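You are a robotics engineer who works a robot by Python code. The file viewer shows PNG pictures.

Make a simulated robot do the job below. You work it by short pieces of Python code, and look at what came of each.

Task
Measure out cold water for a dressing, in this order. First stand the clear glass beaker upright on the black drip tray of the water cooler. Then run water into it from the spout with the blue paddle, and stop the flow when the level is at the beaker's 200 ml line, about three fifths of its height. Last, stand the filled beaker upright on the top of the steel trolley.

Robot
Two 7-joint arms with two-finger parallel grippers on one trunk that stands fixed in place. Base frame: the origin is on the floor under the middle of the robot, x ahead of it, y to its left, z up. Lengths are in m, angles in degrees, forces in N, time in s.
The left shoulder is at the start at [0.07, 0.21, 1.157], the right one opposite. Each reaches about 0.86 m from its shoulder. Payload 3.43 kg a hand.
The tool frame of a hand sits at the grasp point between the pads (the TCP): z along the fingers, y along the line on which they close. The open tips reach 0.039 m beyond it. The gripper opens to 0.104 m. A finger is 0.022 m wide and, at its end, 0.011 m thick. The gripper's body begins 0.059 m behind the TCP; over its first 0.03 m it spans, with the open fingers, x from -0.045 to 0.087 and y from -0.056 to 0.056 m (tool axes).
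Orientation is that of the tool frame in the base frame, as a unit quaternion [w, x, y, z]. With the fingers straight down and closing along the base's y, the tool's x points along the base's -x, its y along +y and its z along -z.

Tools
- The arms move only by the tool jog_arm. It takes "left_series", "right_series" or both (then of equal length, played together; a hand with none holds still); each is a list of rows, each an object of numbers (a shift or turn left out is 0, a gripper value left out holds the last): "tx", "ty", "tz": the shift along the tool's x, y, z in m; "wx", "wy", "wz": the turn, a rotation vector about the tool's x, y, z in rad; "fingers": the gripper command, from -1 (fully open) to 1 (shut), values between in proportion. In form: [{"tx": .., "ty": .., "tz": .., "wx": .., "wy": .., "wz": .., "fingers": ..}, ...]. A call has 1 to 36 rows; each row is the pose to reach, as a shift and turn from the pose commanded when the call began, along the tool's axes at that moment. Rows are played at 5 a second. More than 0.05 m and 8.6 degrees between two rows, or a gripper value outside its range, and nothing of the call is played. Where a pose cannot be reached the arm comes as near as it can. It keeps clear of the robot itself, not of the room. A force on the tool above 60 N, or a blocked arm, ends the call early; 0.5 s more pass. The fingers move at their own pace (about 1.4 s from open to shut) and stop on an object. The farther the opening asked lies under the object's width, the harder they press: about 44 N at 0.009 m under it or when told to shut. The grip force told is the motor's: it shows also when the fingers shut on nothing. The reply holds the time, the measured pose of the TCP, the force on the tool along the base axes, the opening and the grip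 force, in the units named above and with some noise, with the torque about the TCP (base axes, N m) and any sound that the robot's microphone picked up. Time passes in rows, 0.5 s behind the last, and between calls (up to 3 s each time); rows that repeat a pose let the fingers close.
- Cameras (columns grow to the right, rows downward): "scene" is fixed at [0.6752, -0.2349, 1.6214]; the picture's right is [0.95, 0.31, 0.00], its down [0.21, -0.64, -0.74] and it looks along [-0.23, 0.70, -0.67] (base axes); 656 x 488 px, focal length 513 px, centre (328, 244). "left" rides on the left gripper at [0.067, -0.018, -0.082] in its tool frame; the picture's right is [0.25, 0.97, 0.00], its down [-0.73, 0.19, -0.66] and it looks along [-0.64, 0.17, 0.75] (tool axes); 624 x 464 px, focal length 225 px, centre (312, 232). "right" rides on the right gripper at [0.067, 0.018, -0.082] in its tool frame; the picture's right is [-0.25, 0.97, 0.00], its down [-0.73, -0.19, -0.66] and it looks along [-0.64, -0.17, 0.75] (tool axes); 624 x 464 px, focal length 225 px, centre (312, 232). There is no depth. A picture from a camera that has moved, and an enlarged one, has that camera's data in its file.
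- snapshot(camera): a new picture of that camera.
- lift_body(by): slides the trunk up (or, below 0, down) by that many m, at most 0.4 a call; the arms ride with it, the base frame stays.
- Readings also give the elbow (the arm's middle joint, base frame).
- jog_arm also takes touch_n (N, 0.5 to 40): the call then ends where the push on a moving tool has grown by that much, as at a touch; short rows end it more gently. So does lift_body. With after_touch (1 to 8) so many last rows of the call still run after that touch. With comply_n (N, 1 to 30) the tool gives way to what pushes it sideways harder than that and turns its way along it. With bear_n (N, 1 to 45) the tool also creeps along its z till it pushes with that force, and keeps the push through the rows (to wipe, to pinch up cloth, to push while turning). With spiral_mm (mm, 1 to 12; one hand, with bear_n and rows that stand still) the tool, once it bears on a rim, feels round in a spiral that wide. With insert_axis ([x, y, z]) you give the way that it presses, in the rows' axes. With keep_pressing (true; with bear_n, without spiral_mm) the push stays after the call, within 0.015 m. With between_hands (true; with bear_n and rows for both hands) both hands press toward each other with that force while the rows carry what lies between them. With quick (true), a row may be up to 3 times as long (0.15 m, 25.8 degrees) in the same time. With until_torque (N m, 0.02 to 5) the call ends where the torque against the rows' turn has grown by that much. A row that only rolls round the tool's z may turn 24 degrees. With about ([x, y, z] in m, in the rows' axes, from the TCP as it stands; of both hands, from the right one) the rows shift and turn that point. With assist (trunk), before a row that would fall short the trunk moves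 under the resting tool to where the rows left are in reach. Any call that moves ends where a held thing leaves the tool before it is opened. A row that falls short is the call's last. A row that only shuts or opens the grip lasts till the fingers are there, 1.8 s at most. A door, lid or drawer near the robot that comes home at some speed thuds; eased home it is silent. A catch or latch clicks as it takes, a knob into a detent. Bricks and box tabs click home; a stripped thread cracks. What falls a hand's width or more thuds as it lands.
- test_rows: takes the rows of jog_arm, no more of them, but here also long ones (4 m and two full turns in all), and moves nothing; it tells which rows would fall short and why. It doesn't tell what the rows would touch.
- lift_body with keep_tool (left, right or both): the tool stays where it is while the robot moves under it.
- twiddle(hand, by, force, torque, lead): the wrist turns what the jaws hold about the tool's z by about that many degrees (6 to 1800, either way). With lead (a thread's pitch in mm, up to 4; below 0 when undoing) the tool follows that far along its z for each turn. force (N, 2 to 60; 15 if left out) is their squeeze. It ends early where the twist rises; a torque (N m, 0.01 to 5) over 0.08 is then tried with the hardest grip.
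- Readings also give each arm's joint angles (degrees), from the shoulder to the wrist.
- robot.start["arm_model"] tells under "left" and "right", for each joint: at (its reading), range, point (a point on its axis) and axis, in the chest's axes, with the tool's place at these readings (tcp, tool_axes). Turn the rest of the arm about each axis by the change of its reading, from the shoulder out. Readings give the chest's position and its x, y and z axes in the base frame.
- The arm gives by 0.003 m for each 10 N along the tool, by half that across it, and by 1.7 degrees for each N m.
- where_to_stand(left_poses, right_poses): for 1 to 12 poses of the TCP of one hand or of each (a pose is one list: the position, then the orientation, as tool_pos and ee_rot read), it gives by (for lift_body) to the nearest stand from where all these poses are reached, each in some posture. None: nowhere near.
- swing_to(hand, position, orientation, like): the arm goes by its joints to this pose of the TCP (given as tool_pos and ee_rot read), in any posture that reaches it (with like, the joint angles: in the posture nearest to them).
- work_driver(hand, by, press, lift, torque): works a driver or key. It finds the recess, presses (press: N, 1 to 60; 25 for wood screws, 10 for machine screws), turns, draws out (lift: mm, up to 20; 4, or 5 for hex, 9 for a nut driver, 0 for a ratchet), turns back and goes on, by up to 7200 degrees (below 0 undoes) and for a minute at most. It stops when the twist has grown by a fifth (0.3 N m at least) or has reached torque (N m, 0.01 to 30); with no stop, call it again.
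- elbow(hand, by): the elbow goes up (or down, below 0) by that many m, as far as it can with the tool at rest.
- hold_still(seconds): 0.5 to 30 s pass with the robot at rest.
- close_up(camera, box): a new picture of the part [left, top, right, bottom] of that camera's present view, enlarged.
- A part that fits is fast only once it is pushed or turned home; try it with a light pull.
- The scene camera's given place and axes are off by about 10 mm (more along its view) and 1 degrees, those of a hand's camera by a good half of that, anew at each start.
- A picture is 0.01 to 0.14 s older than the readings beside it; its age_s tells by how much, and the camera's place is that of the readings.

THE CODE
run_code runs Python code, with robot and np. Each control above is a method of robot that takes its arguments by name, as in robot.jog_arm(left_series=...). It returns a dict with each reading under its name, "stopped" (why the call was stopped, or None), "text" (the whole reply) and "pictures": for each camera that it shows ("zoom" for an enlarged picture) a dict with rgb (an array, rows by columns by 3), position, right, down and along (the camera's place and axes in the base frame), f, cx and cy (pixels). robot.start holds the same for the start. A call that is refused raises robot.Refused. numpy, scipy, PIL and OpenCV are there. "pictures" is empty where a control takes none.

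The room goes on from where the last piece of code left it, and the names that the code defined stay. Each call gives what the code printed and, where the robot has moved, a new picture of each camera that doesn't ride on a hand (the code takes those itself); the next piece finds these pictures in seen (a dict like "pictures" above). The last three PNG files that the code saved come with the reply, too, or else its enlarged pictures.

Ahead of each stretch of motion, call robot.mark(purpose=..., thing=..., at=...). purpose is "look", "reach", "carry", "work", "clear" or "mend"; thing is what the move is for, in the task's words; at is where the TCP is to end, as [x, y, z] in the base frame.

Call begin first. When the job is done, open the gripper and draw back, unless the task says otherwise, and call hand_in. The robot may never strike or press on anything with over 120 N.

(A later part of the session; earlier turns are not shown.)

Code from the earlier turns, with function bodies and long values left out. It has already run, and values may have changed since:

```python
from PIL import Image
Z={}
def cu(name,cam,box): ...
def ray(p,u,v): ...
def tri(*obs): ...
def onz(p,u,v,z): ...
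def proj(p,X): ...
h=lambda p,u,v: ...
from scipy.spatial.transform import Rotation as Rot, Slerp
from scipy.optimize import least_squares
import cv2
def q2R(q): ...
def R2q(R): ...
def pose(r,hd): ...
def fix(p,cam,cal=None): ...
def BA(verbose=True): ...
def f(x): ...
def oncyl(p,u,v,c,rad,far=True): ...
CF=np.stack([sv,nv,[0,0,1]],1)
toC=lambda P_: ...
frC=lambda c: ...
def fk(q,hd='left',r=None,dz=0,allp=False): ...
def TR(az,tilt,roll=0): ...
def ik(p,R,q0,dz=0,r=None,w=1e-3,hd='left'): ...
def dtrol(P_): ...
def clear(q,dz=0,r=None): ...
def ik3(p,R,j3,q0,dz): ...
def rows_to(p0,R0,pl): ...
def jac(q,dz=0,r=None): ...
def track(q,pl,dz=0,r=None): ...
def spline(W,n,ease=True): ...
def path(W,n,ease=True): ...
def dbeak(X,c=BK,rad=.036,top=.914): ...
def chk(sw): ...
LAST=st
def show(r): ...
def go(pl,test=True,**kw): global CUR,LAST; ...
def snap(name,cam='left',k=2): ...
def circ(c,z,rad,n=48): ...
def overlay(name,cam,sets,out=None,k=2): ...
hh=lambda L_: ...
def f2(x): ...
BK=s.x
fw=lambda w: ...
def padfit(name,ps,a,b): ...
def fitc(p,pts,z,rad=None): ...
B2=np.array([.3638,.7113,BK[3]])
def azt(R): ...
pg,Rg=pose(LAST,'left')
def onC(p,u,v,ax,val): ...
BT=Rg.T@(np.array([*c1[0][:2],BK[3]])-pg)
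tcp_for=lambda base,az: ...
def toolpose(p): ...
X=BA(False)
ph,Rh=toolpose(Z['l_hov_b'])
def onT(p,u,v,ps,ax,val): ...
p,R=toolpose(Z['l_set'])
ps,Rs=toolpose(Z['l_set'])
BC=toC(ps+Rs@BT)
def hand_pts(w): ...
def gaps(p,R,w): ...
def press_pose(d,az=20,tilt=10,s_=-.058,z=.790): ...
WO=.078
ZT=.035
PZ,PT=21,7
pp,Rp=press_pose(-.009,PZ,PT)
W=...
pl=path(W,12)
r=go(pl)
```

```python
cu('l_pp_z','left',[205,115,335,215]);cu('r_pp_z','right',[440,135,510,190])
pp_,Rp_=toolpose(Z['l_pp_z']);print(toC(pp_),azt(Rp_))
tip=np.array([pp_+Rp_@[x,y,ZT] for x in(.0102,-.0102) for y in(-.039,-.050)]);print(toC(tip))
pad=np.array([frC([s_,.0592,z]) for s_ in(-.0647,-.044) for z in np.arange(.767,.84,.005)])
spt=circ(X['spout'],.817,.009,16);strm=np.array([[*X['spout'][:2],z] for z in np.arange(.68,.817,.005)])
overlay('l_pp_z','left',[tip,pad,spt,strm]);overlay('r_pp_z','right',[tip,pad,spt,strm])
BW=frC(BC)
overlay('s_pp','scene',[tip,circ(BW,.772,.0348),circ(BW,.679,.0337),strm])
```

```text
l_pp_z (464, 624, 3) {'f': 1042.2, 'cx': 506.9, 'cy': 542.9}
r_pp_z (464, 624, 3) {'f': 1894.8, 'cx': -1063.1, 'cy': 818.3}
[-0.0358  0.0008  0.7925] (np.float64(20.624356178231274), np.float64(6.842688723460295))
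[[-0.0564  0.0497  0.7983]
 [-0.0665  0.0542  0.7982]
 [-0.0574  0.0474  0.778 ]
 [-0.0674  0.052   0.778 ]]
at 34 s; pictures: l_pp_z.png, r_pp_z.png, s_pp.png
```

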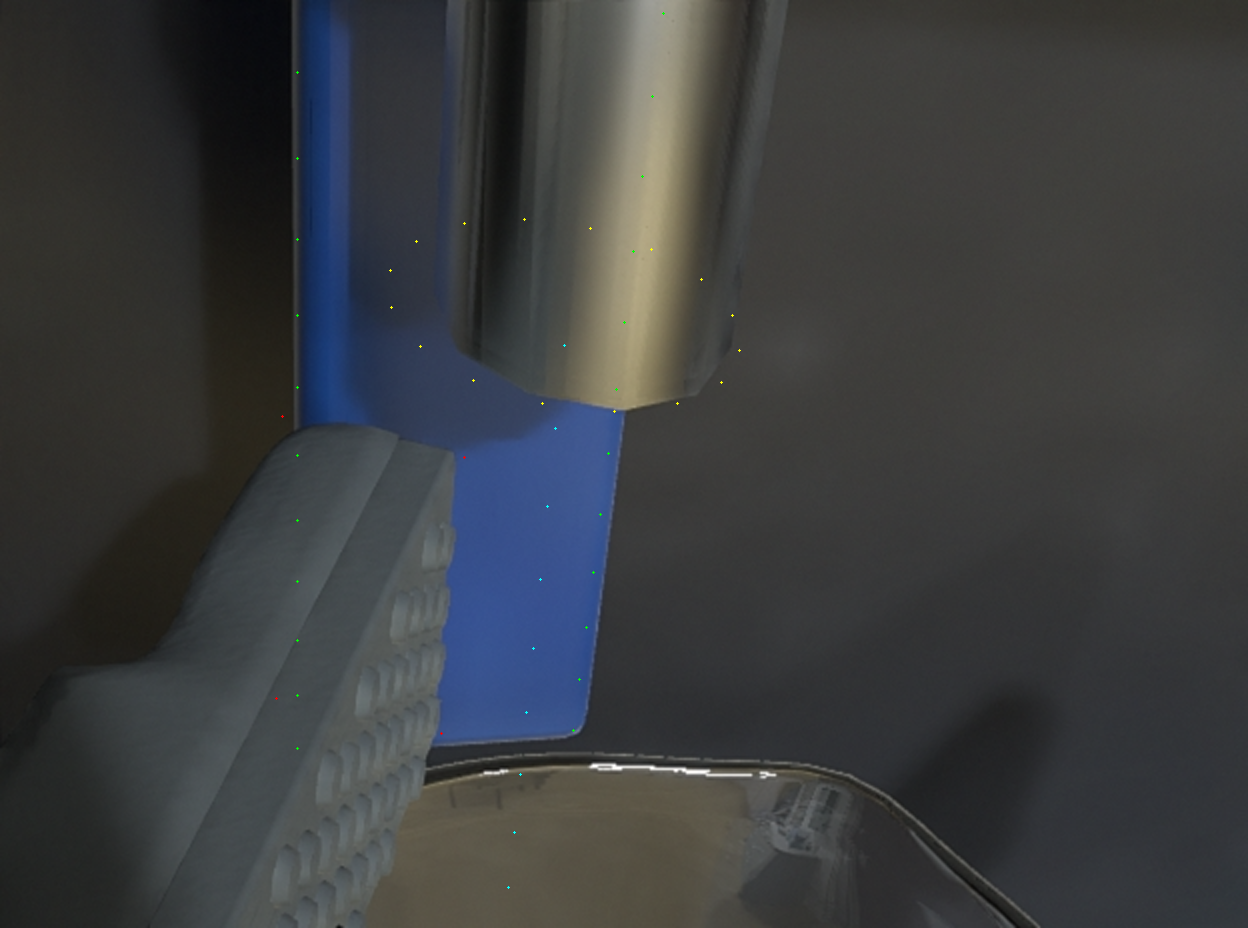

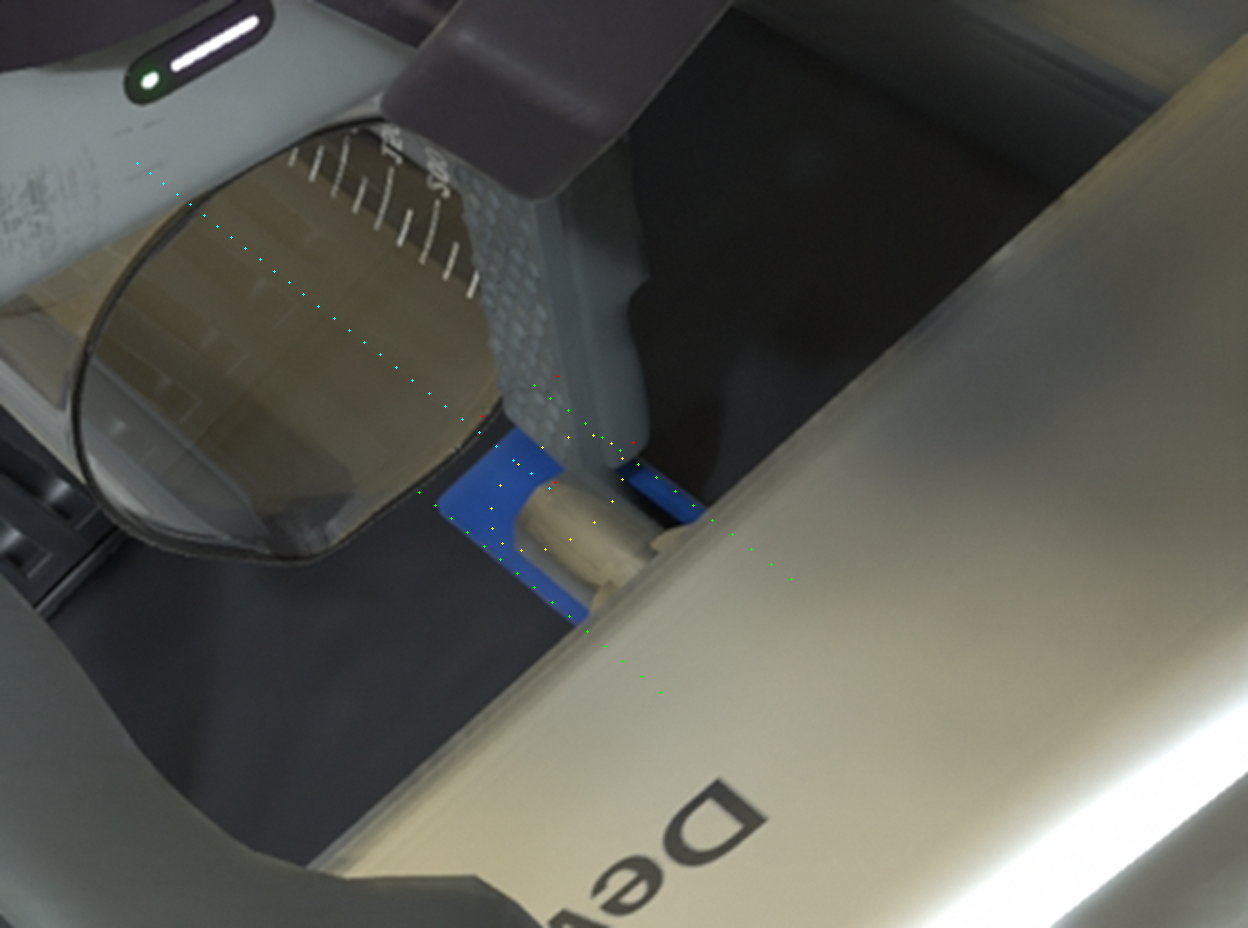

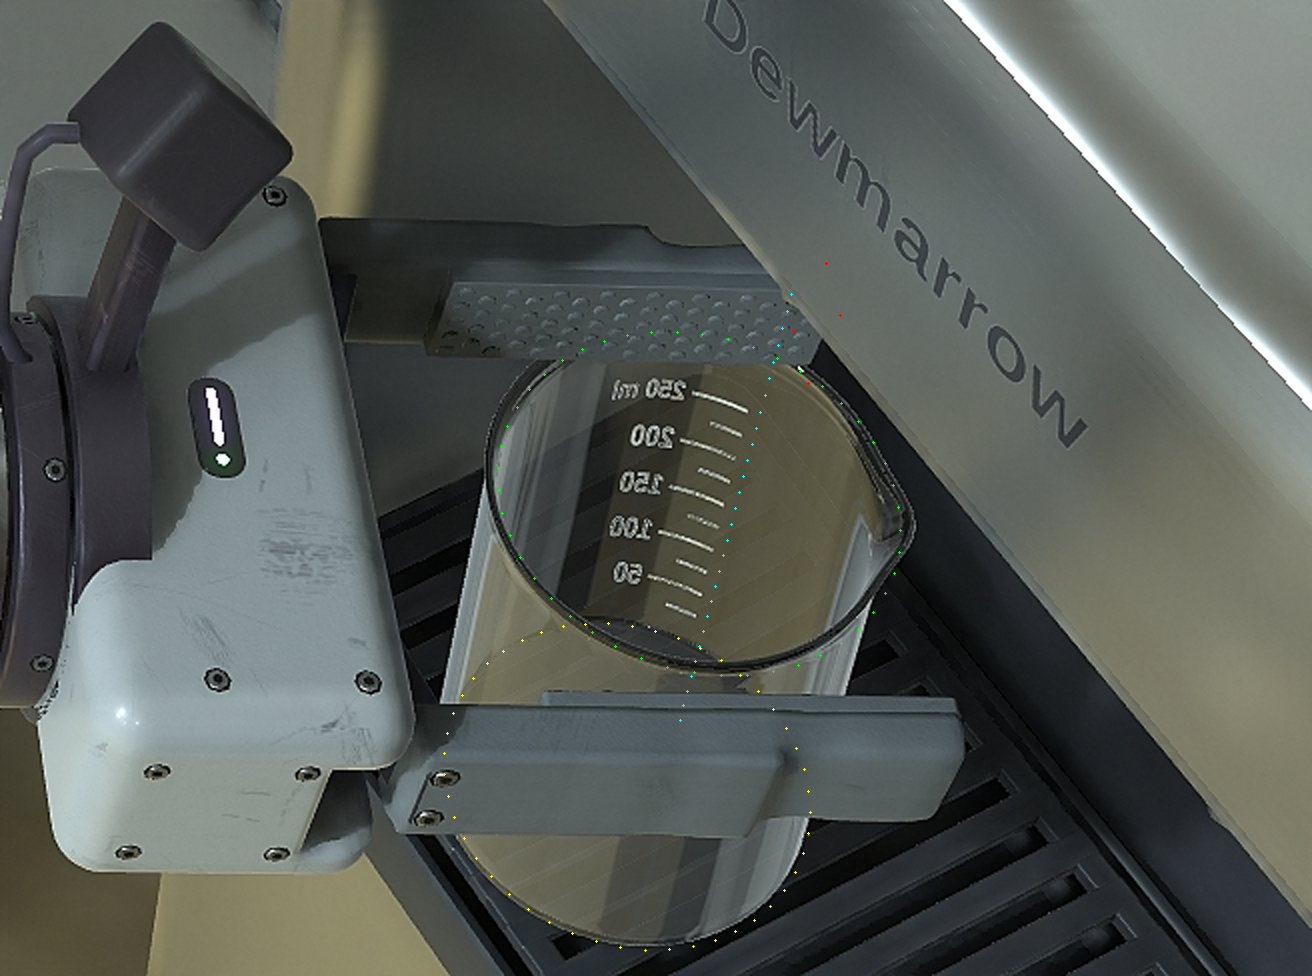

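```python
import time
SB=[380,335,490,425]
def zs():return robot.close_up(camera='scene',box=SB)['pictures']['zoom']
def rel(ds,R):
    return [dict(zip(('tx','ty','tz'),map(float,R.T@(CF@np.array(d,float))))) for d in ds]
def strip(pics,name,box=(220,160,480,360),k=2,cols=3):
    ims=[cv2.resize(np.ascontiguousarray(p['rgb'][box[1]:box[3],box[0]:box[2]]),None,fx=k,fy=k,interpolation=cv2.INTER_CUBIC) for p in pics]
    while len(ims)%cols:ims.append(ims[0]*0)
    Image.fromarray(np.vstack([np.hstack(ims[i:i+cols]) for i in range(0,len(ims),cols)])).save(name+'.png')
robot.mark(purpose='work',thing='blue paddle',at=(pp_+CF@[-.0005,.017,.001]).tolist())
pics=[]
r1=robot.jog_arm(left_series=rel([[-.0005,d,.001] for d in(.004,.008,.011,.014,.017)],Rp_),touch_n=12)
try:
    pics.append(zs());lp1=robot.snapshot(camera='left')['pictures']['left'];pics.append(zs())
finally:
    dn=.017 if not r1['stopped'] else toC(r1['left_tool_pos'])[1]-toC(pp_)[1]
    r2=robot.jog_arm(left_series=rel([[0,-(dn-.002),0]],Rp_))
LAST=r2;show(r1);show(r2)
pics.append(zs());lp2=robot.snapshot(camera='left')['pictures']['left'];pics.append(zs())
strip(pics,'fill1',cols=2);strip([lp1,lp2],'fill1l',box=(180,20,400,330),k=3,cols=2)
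```

```text
t 35.3 stopped None pos [0.707, 0.3372, 0.7955] C [-0.0385  0.0164  0.7955] F [-1.8, -0.6, 0.5] T [-0.02, 0.01, 0.09] w 0.0776 0.1
q [55.6, 34.9, -106.7, 66.6, 49.2, -52.1, -101.1] elb [0.3196, 0.3888, 0.9749] chest [0.0034, 0.0021, 1.1557] clear [0.134 0.082 0.128 0.196 0.218] {"left joints allow a turn about the tool's z of": [120.0, -360.0]}
t 37.9 stopped None pos [0.6964, 0.3254, 0.7945] C [-0.0377  0.0005  0.7945] F [0.0, 1.6, 0.3] T [0.0, 0.01, -0.01] w 0.0776 0.1
q [55.5, 34.7, -108.3, 69.3, 53.2, -54.3, -104.1] elb [0.3194, 0.3884, 0.9711] chest [0.0035, 0.0019, 1.1557] clear [0.133 0.086 0.133 0.199 0.219] {"left joints allow a turn about the tool's z of": [110.0, -360.0]}
at 38 s; pictures: scene, fill1.png, fill1l.png
```

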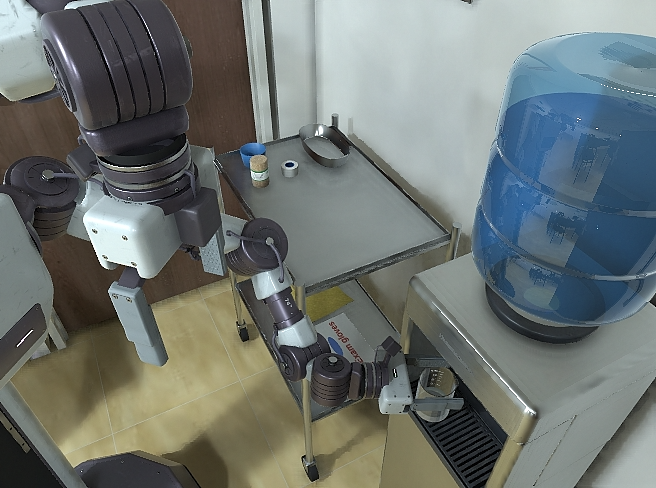

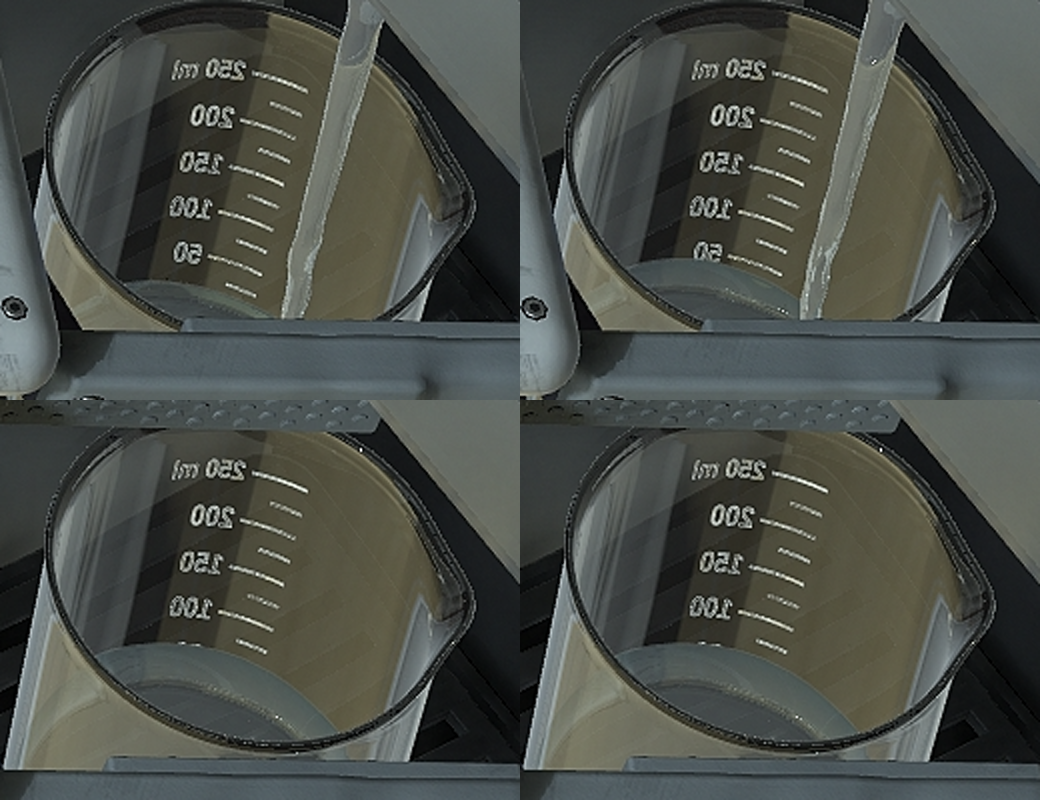

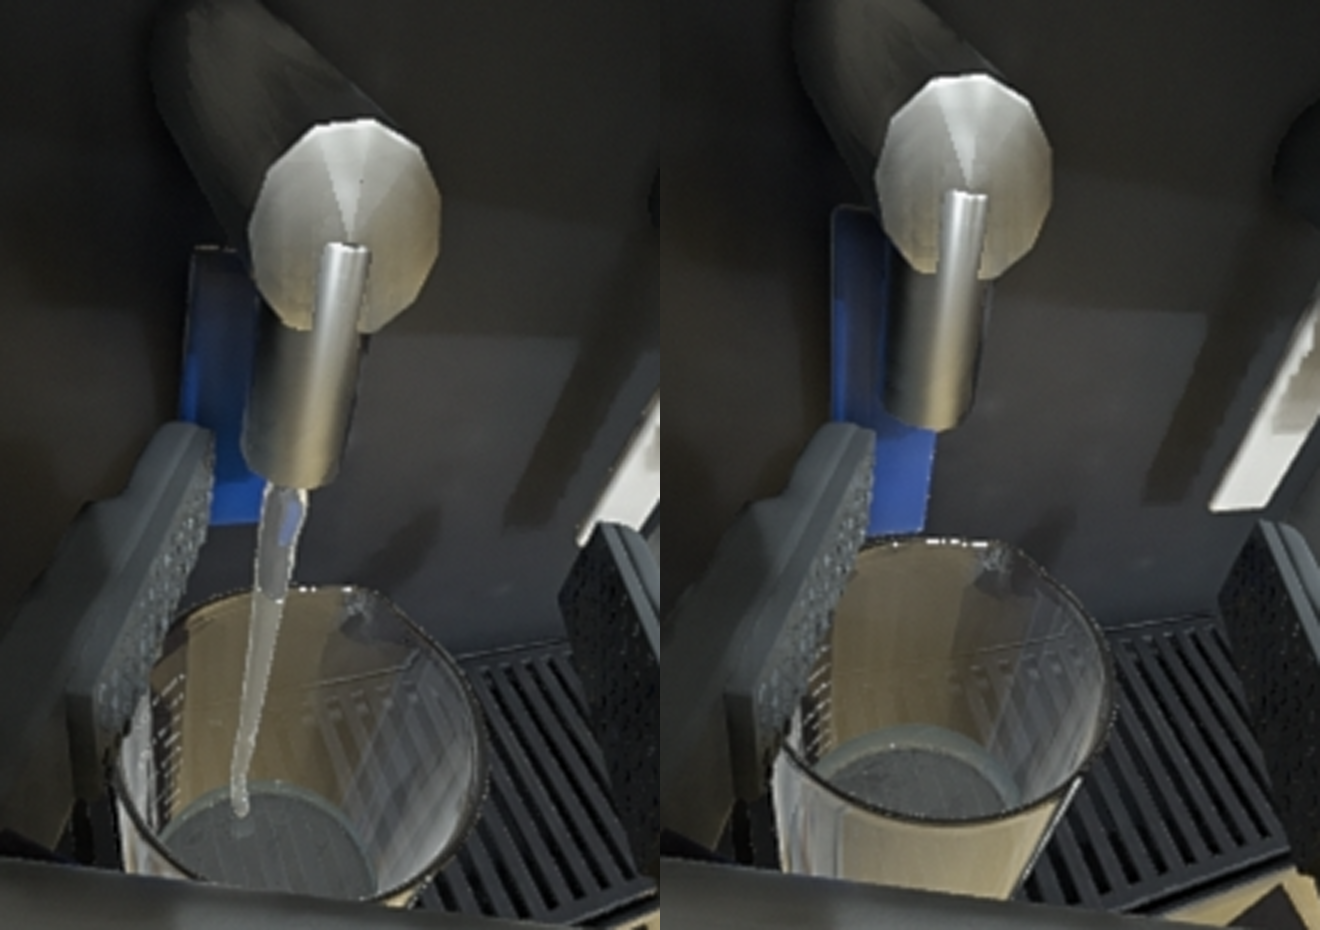

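```python
from scipy.ndimage import map_coordinates,uniform_filter1d
sp_=fix(Z['s_pp'],'scene')
cS=fitc(sp_,hh([(490,460),(505,400),(500,530),(560,607),(640,654),(730,669),(810,650),(865,605),(850,412)]),.772);print(cS,toC([*cS[0][:2],0]));cS=cS[0]
MK={250:((693,394),(747,411)),200:((681,440),(736,458)),150:((670,487),(724,505)),100:((659,532),(713,550)),50:((649,577),(702,595))}
zz=[]
for m,ab in MK.items():
    o=[oncyl(sp_,u/2,v/2,cS,.0339) for u,v in ab];zz.append(np.mean([a[0][2] for a in o]));print(m,[(round(a[0][2],4),round(a[1])) for a in o])
ml=np.poly1d(np.polyfit(zz,list(MK),1));print(ml, np.sqrt(ml.c[0]*1e-6/np.pi))
ZS=np.arange(.680,.756,.00025);AZ=np.arange(0,125,1.)
def unwrap(p,c=cS,cam='scene',rad=.0325,AZ=AZ):
    A,Zz=np.meshgrid(np.radians(AZ),ZS);uv=proj(fix(p,cam),np.stack([c[0]+rad*np.cos(A),c[1]+rad*np.sin(A),Zz],-1))
    return np.stack([map_coordinates(p['rgb'][...,k].astype(float),[uv[...,1]-.5,uv[...,0]-.5],order=1) for k in range(3)],-1)
def level(p,a0=40,a1=68):
    U=unwrap(p,AZ=np.arange(a0,a1,1.));t=np.median((U[...,0]-U[...,2])/(U.sum(-1)+1),axis=1);t=uniform_filter1d(t,3)
    ref=np.median(t[-25:]);low=uniform_filter1d((t<ref*.5).astype(float),5)>.5
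    i=np.where(low)[0];return (float(ml(ZS[i.max()])) if len(i) else None)
print([level(p) for p in [Z['s_pp']]+pics],[level(p,60,70) for p in pics],[p['age_s'] for p in pics])
im=np.hstack([unwrap(p)[::-1,::-1] for p in [Z['s_pp']]+pics]).astype(np.uint8)
Image.fromarray(im).resize((im.shape[1]*2,im.shape[0]*2)).save('unw.png')
_=cu('l_w1','left',[205,185,345,325]);_=cu('s_w1','scene',SB)
```

```text
(array([0.6991, 0.3483, 0.0351]), np.float64(0.0003)) [-0.052   0.0187  0.    ]
250 [(np.float64(0.7532), 93), (np.float64(0.7536), 76)]
200 [(np.float64(0.7386), 93), (np.float64(0.7389), 76)]
150 [(np.float64(0.7235), 93), (np.float64(0.7237), 76)]
100 [(np.float64(0.7087), 93), (np.float64(0.709), 76)]
50 [(np.float64(0.6937), 93), (np.float64(0.694), 76)]
 
3356 x - 2279 0.032685314717399556
[10.858910712715897, 76.3059231011107, 73.78873031694138, 64.55902344165497, 64.55902344165497] [28.479260201898796, 103.15597946558046, 64.55902344165497, 64.55902344165497] [0.093, 0.102, 0.069, 0.069]
l_w1 (464, 624, 3) {'f': 744.4, 'cx': 434.6, 'cy': 155.8}
s_w1 (488, 656, 3) {'f': 2780.3, 'cx': -252.2, 'cy': -493.4}
at 38 s; pictures: unw.png, l_w1.png, s_w1.png
```

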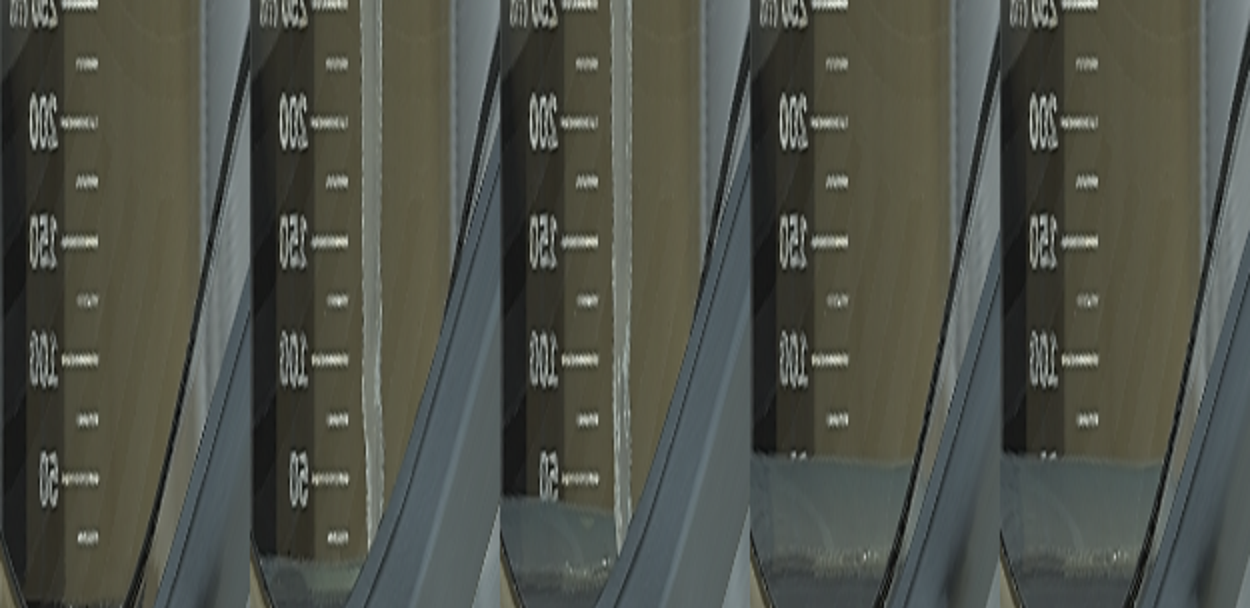

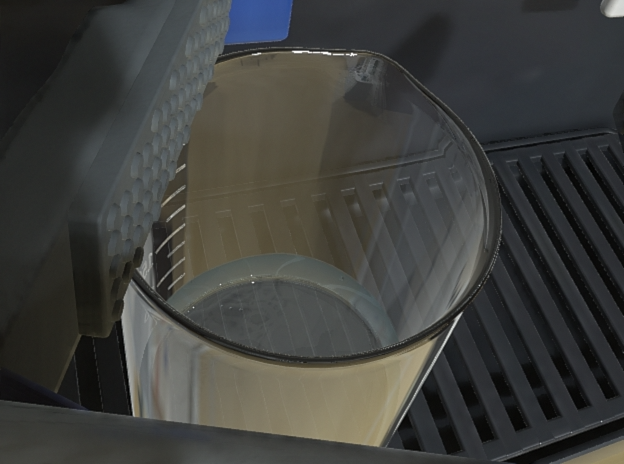

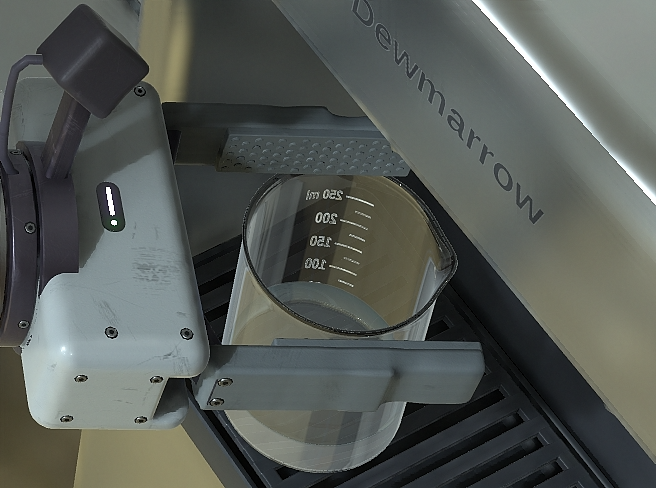

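```python
def level(p,az=np.r_[46:54,68.5:75:.5]):
    U=unwrap(p,AZ=az);t=np.median((U[...,0]-U[...,2])/(U.sum(-1)+1),axis=1);t=uniform_filter1d(t,3)
    ref=np.median(t[-25:]);low=uniform_filter1d((t<ref*.4).astype(float),11)>.5
    i=np.where(low)[0];return (float(ml(ZS[i.max()])) if len(i) else None)
print([level(p) for p in [Z['s_pp']]+pics+[Z['s_w1']]])
lw=fix(Z['l_w1'],'left')
cL=fitc(lw,[(140,283),(185,323),(250,353),(320,360),(400,347),(460,305),(495,240),(485,180),(450,122),(260,51)],.772);print(cL,toC([*cL[0][:2],0]));cL=cL[0]
E=[(168,302),(200,273),(240,257),(280,253),(325,262),(365,287),(390,322)]
s=least_squares(lambda x:[np.linalg.norm(onz(lw,u,v,x[0])[:2]-cL[:2])-x[1] for u,v in E],[.7,.033]);print(s.x,ml(s.x[0]),s.fun)
```

```text
[None, 23.444874633561085, 43.582416906913295, 64.55902344165497, 64.55902344165497, 64.55902344165497]
(array([0.6974, 0.3463, 0.0342]), np.float64(0.0006)) [-0.0517  0.016   0.    ]
[0.7012 0.0312] 74.39989927368106 [-0.0004 -0.0001 -0.0003 -0.0002  0.0002  0.0004  0.0004]
at 38 s; pictures: none, as the robot has not moved
```

```python
robot.mark(purpose='work',thing='blue paddle',at=(pp_+CF@[-.0005,.017,.001]).tolist())
pics2=[];Ls=[];raw=[];nh=0
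r1=robot.jog_arm(left_series=rel([[0,d,0] for d in(.004,.008,.012,.015)],Rp_),touch_n=12)
try:
    est=64.6+23.4-10.5
    for k in range(13):
        p=zs();pics2.append(p);v=level(p);raw.append(v);dr=est+10.5
        Ls.append(v if v is not None and -15<v-dr<35 else dr+1)
        m=Ls[-4:];est=Ls[-1] if len(m)<3 else float(np.polyval(np.polyfit(range(len(m)),m,1),len(m)-1))
        if est+21+12>202:
            nh=int(np.clip(round((202-21-est)/4.6),0,3));break
finally:
    dn=.015 if not r1['stopped'] else toC(r1['left_tool_pos'])[1]-toC(pp_)[1]
    r2=robot.jog_arm(left_series=rel([[0,0,0]]*nh+[[0,-dn,0]],Rp_))
LAST=r2;show(r1);show(r2);print(np.round(Ls),raw,est,nh)
pics2.append(zs());pics2.append(zs());print(level(pics2[-2]),level(pics2[-1]))
strip(pics2[-9:],'fill2',k=1.5)
_=cu('l_w2','left',[205,165,345,325]);_=cu('s_w2','scene',SB)
```

```text
t 39.4 stopped None pos [0.7077, 0.3372, 0.7944] C [-0.038   0.0168  0.7944] F [-1.4, -1.3, 0.7] T [-0.01, 0.04, 0.05] w 0.0776 0.1
q [55.5, 34.9, -106.5, 66.7, 49.4, -52.1, -101.4] elb [0.3191, 0.388, 0.9742] chest [0.0036, 0.0021, 1.1557] clear [0.133 0.082 0.128 0.197 0.218] {"left joints allow a turn about the tool's z of": [120.0, -360.0]}
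t 46.1 stopped None pos [0.6978, 0.3278, 0.7941] C [-0.0384  0.0032  0.7941] F [-0.6, 0.2, 0.0] T [0.01, 0.02, -0.03] w 0.0776 0.1
q [55.4, 34.7, -108.0, 69.2, 53.2, -54.2, -104.3] elb [0.3174, 0.3887, 0.9756] chest [0.0035, 0.002, 1.1557] clear [0.133 0.086 0.133 0.199 0.219] {"left joints allow a turn about the tool's z of": [110.0, -360.0]}
[ 80.  80. 107. 111. 119. 143. 143. 151. 167. 172.] [79.66218014666947, 79.66218014666947, 107.3513007725287, 110.70755781808748, 119.09820043198397, 143.43106401228488, 142.59199975089496, 150.9826423647919, 166.92486333119587, 171.95924889953358] 173.72128384845203 2
197.97024100261388 197.97024100261388
l_w2 (464, 624, 3) {'f': 651.3, 'cx': 419.3, 'cy': 194.3}
s_w2 (488, 656, 3) {'f': 2780.3, 'cx': -252.2, 'cy': -493.4}
at 46 s; pictures: scene, fill2.png, l_w2.png, s_w2.png
```

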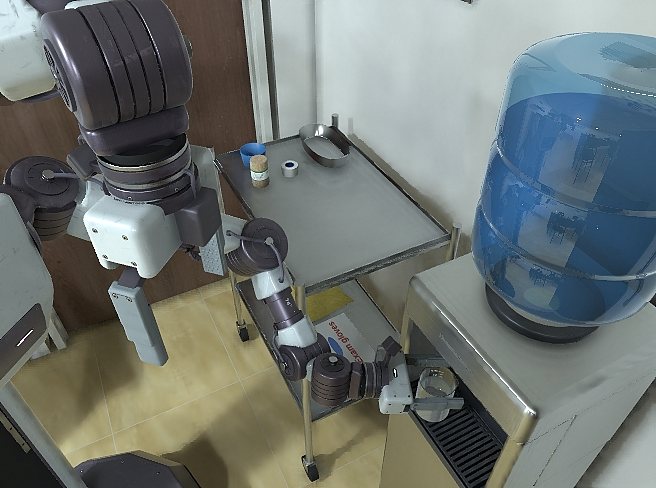

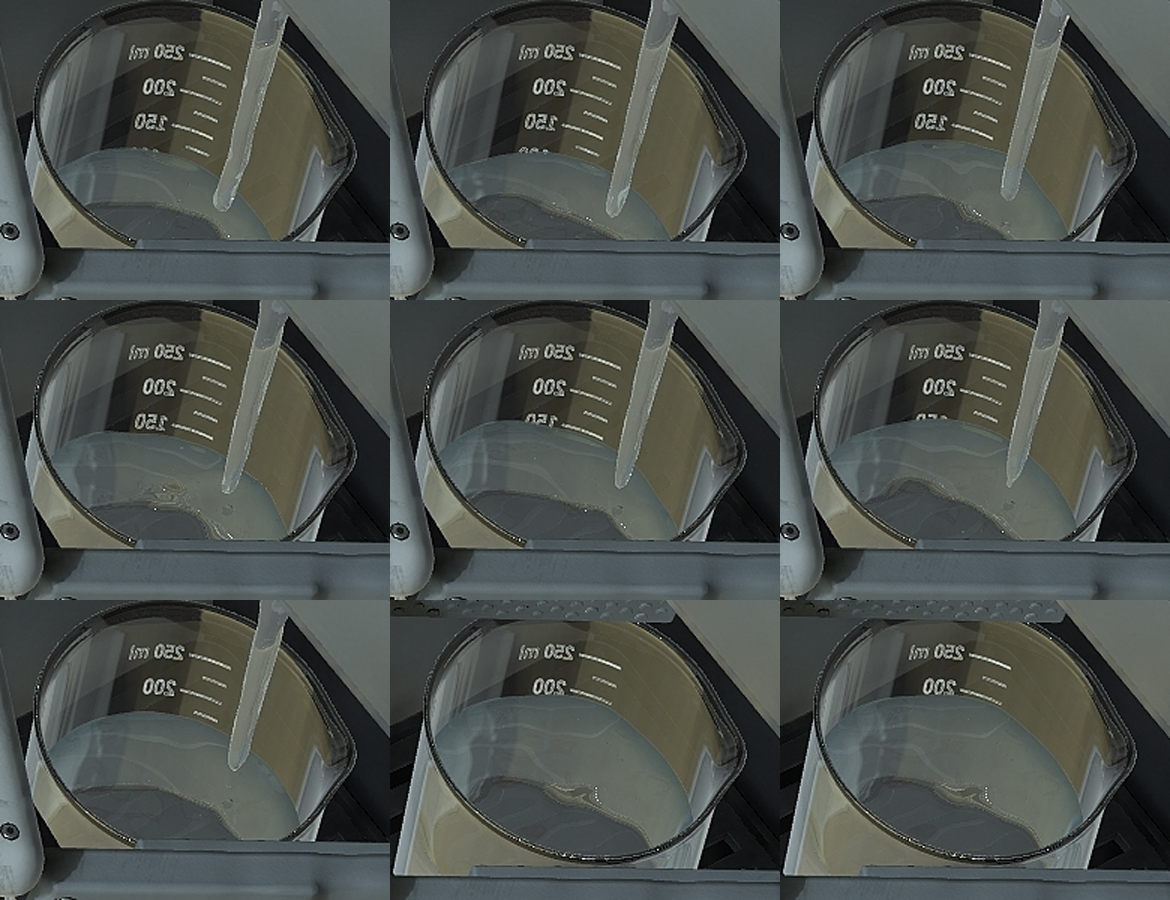

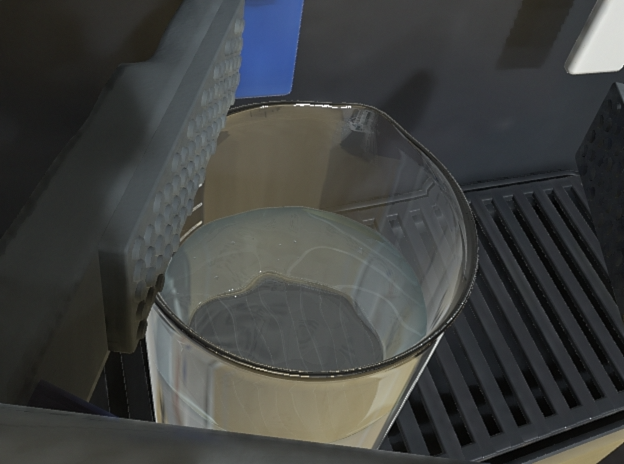

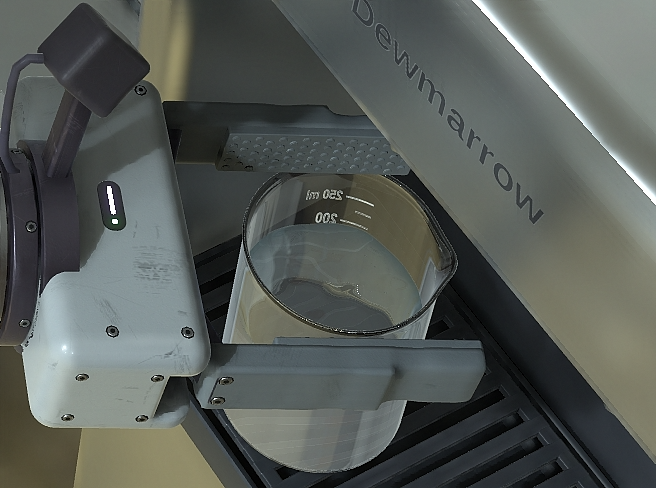

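```python
r=robot.hold_still(seconds=1.5);LAST=r;show(r)
p=cu('s_w3','scene',SB);print(level(p),[round(level(p,np.arange(a,a+6.))) for a in range(30,72,7)])
im=np.hstack([unwrap(q) for q in (Z['s_w2'],p)])[::-1,::-1].astype(np.uint8)
Image.fromarray(im).resize((im.shape[1]*4,im.shape[0]*2)).save('unw.png')
_=cu('r_w3','right',[435,130,490,175])
```

```text
t 47.6 stopped None pos [0.698, 0.3278, 0.7936] C [-0.0382  0.0033  0.7936] F [-0.3, -0.6, -0.7] T [-0.03, -0.01, -0.02] w 0.0776 0.0
q [55.4, 34.7, -108.1, 69.1, 53.2, -54.1, -104.3] elb [0.3174, 0.3887, 0.9756] chest [0.0036, 0.0022, 1.1557] clear [0.133 0.086 0.132 0.198 0.218] {'left_mean force': [0.09, -0.07, 0.02], 'right_mean force': [0.14, 0.01, 0.16]}
s_w3 (488, 656, 3) {'f': 2780.3, 'cx': -252.2, 'cy': -493.4}
197.97024100261388 [198, 197, 197, 197, 197, 197]
r_w3 (464, 624, 3) {'f': 2315.9, 'cx': -1239.8, 'cy': 1051.7}
at 48 s; pictures: scene, s_w3.png, unw.png, r_w3.png
```

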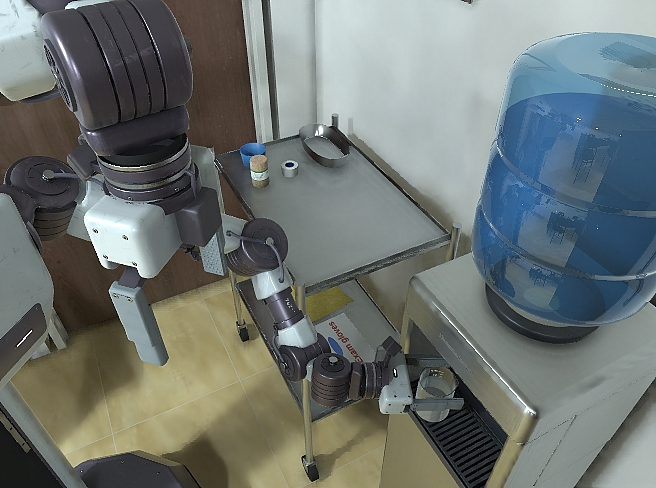

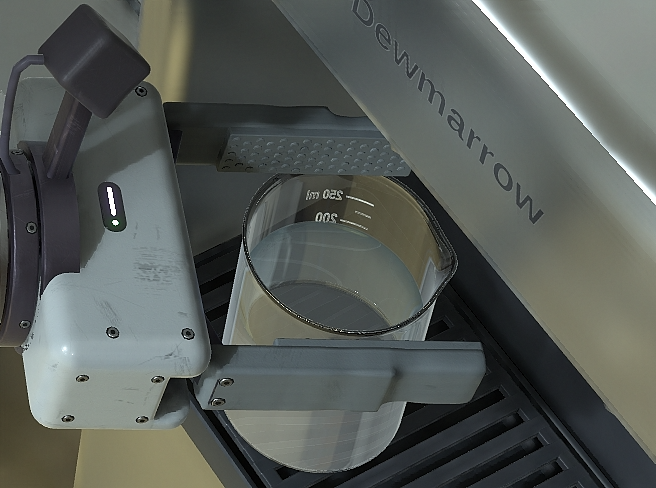

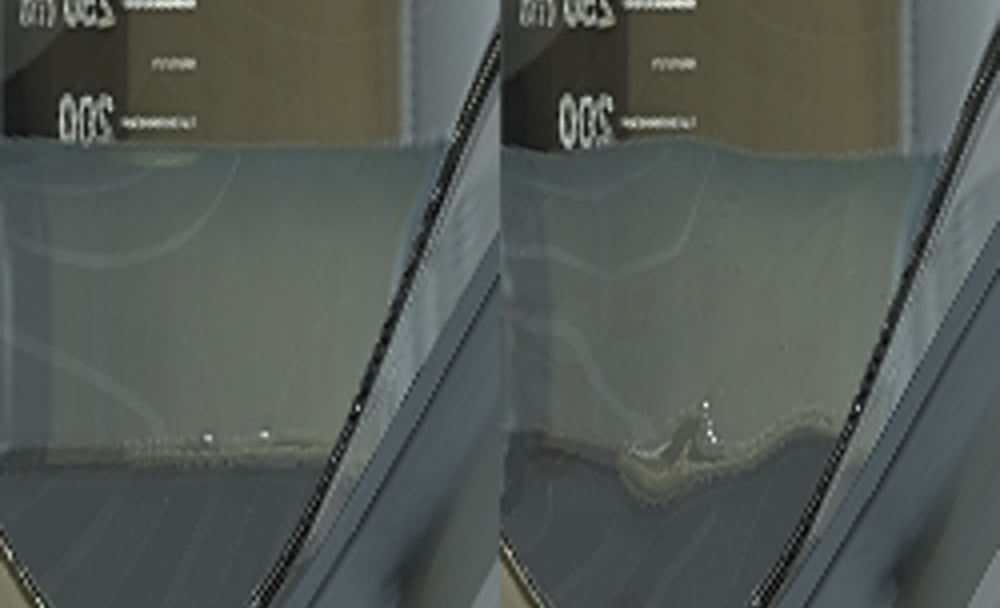

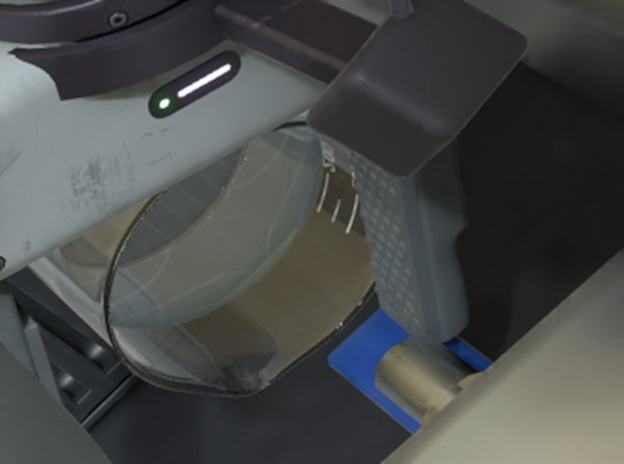

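```python
def rimfit(name,cam,c0,z,azs):
    p=fix(Z[name],cam);g=p['rgb'].astype(float).mean(-1);c=np.array(c0[:2],float);rr=np.arange(.031,.0385,.0001)
    for it in range(3):
        Q=[]
        for a in np.radians(azs):
            pr=0
            for da in(-.02,0,.02):
                uv=proj(p,np.stack([c[0]+rr*np.cos(a+da),c[1]+rr*np.sin(a+da),np.full_like(rr,z)],1));pr=pr+map_coordinates(g,[uv[:,1]-.5,uv[:,0]-.5],order=1)
            r_=rr[np.argmin(uniform_filter1d(pr,11))];Q.append(c+r_*np.array([np.cos(a),np.sin(a)]))
        Q=np.array(Q);s=least_squares(lambda x:np.linalg.norm(Q-x[:2],axis=1)-x[2],[*c,.035],loss='soft_l1',f_scale=.0002);c=s.x[:2]
    return s.x,np.median(abs(s.fun))
def markz(name,cam,c,zr,a0,rad):
    p=fix(Z[name],cam);g=p['rgb'].astype(float).mean(-1);zs_=zr+np.arange(-.0235,-.0135,.0001)
    A,Zz=np.meshgrid(np.radians(np.arange(a0-4,a0+4,.5)),zs_);uv=proj(p,np.stack([c[0]+rad*np.cos(A),c[1]+rad*np.sin(A),Zz],-1))
    pr=map_coordinates(g,[uv[...,1]-.5,uv[...,0]-.5],order=1).mean(1);return zs_[np.argmax(uniform_filter1d(pr,7))]-zr
for name,cam,c0,z,lip,a0 in(('s_pre_z','scene',BK,.9138,33,113),('s_beaker','scene',BK,.9138,33,113),('s_g3','scene',B2,.9283,28,108),('s_pp','scene',cS,.772,5,84),('s_w1','scene',cS,.772,5,84),('l_beaker','left',BK,.9138,33,111),('l_m','left',B2,.9138,28,107),('l_pre_z','left',BK,.9138,33,111),('l_g2z','left',B2,.9138,28,107)):
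    c,e=rimfit(name,cam,c0,z,lip+np.arange(35,326,4.))
    print(name,c,round(e,5),[round(1000*markz(name,cam,c,z,a0,rad*c[2]/.0348),1) for rad in(.032,.033,.034,.035)])
```

```text
s_pre_z [0.3054 0.7596 0.0355] 0.00053 [np.float64(-18.2), np.float64(-18.8), np.float64(-19.5), np.float64(-20.2)]
s_beaker [0.3052 0.7596 0.0354] 0.0006 [np.float64(-18.1), np.float64(-18.8), np.float64(-19.5), np.float64(-20.1)]
s_g3 [0.3614 0.7109 0.0351] 0.00025 [np.float64(-17.7), np.float64(-18.4), np.float64(-19.1), np.float64(-19.8)]
s_pp [0.6992 0.3485 0.0349] 0.00037 [np.float64(-16.1), np.float64(-17.5), np.float64(-18.9), np.float64(-20.2)]
s_w1 [0.6992 0.3482 0.0348] 0.0004 [np.float64(-15.7), np.float64(-17.1), np.float64(-18.5), np.float64(-19.9)]
l_beaker [0.3076 0.7582 0.035 ] 0.00039 [np.float64(-16.8), np.float64(-17.7), np.float64(-18.7), np.float64(-19.6)]
l_m [0.3631 0.7114 0.0349] 9e-05 [np.float64(-17.2), np.float64(-18.3), np.float64(-19.4), np.float64(-20.5)]
l_pre_z [0.3079 0.7577 0.0346] 0.00031 [np.float64(-16.4), np.float64(-17.5), np.float64(-18.6), np.float64(-19.8)]
l_g2z [0.3635 0.7094 0.0352] 0.00023 [np.float64(-15.6), np.float64(-17.8), np.float64(-19.4), np.float64(-20.6)]
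at 48 s; pictures: none, as the robot has not moved
```

```python
pc,Rc=pose(LAST,'left');CUR=[pc,Rc]
pG=np.array([.6933,.3438,.7334])
W=[[*pc,*azt(Rc),fw(.083)],[*(pG+CF@[-.001,-.015,.060]),28,PT+1,fw(.087)],[*(pG+CF@[-.001,-.011,.038]),32,16,fw(.087)],[*pG,*azt(Rs),fw(.087)]]
pl=[(p,R,fw(.087)) for p,R,_ in path(W,12)]
BC=toC(pG+Rs@BT);print({k:round(float(min(gaps(p,R,.087)[k] for p,R,f_ in pl)),3) for k in('beak','wall','top','spout','white')},[round(toC(p+R@[.01,-.0545,.036])[1],4) for p,R,_ in pl[:5]])
robot.mark(purpose='reach',thing='filled beaker',at=pG.tolist())
r=go(pl)
assert not r['stopped'] and np.linalg.norm(r['left_force'])<3 and np.linalg.norm(r['left_tool_pos']-pG)<.003
r=go([(CUR[0],CUR[1],1)],test=False)
_=cu('l_g4z','left',[220,90,450,310]);_=cu('s_g4','scene',SB)
```

```text
{'beak': 0.005, 'wall': 0.006, 'top': 0.027, 'spout': 0.015, 'white': 0.022} [np.float64(0.0564), np.float64(0.0524), np.float64(0.0489), np.float64(0.0477), np.float64(0.0478)]
err [-0.002  -0.0014  0.0022] [0.04 0.24 0.32]
t 50.4 stopped None pos [0.6913, 0.3424, 0.7356] C [-0.0533  0.009   0.7356] F [0.1, -0.5, -0.3] T [0.0, 0.0, -0.01] w 0.0864 0.2
q [46.9, 32.1, -80.5, 66.5, 24.1, -61.6, -98.2] elb [0.3039, 0.3744, 0.9426] chest [0.0037, 0.0022, 1.1557] clear [0.124 0.096 0.163 0.23  0.238] {"left joints allow a turn about the tool's z of": [180.0, -280.0]}
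Traceback (most recent call last):
  File "code41", line 9, in <module>
    assert not r['stopped'] and np.linalg.norm(r['left_force'])<3 and np.linalg.norm(r['left_tool_pos']-pG)<.003
           ^^^^^^^^^^^^^^^^^^^^^^^^^^^^^^^^^^^^^^^^^^^^^^^^^^^^^^^^^^^^^^^^^^^^^^^^^^^^^^^^^^^^^^^^^^^^^^^^^^^^^
AssertionError
at 50 s; pictures: scene
```

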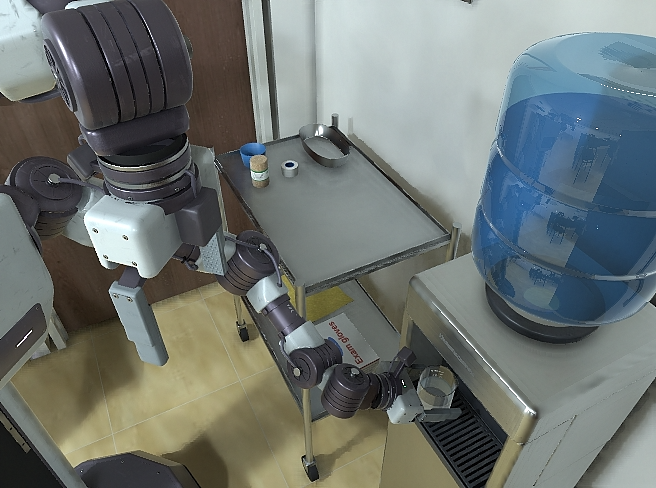

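```python
p=cu('l_g4o','left',[220,90,450,310]);a,b=toolpose(p);off=b.T@(frC(BC)-a);print(off,BT)
assert abs(off[1])<.003
r=go([(CUR[0],CUR[1],1)],test=False)
_=cu('l_g4z','left',[220,90,450,310]);_=cu('s_g4','scene',SB)
```

```text
l_g4o (464, 624, 3) {'f': 473.7, 'cx': 263.5, 'cy': 299.5}
[-0.0458  0.0001  0.0316] [-0.0463  0.0004  0.0302]
err [ 0.0006 -0.0018  0.0008] [ 0.02 -0.03  0.25]
t 51.6 stopped None pos [0.6939, 0.342, 0.7342] C [-0.0512  0.0105  0.7342] F [-0.6, -0.6, 1.1] T [0.07, -0.08, -0.04] w 0.07 41.9
q [47.0, 32.0, -80.7, 66.3, 24.4, -61.4, -98.1] elb [0.3039, 0.3744, 0.9426] chest [0.0035, 0.0019, 1.1557] clear [0.125 0.097 0.164 0.23  0.239] {'left_mean force': [0.02, -0.42, 0.4], 'right_mean force': [-0.14, -0.14, 0.33], "left joints allow a turn about the tool's z of": [180.0, -280.0]}
l_g4z (464, 624, 3) {'f': 473.7, 'cx': 263.5, 'cy': 299.5}
s_g4 (488, 656, 3) {'f': 2780.3, 'cx': -252.2, 'cy': -493.4}
at 52 s; pictures: scene, l_g4o.png, l_g4z.png, s_g4.png
```

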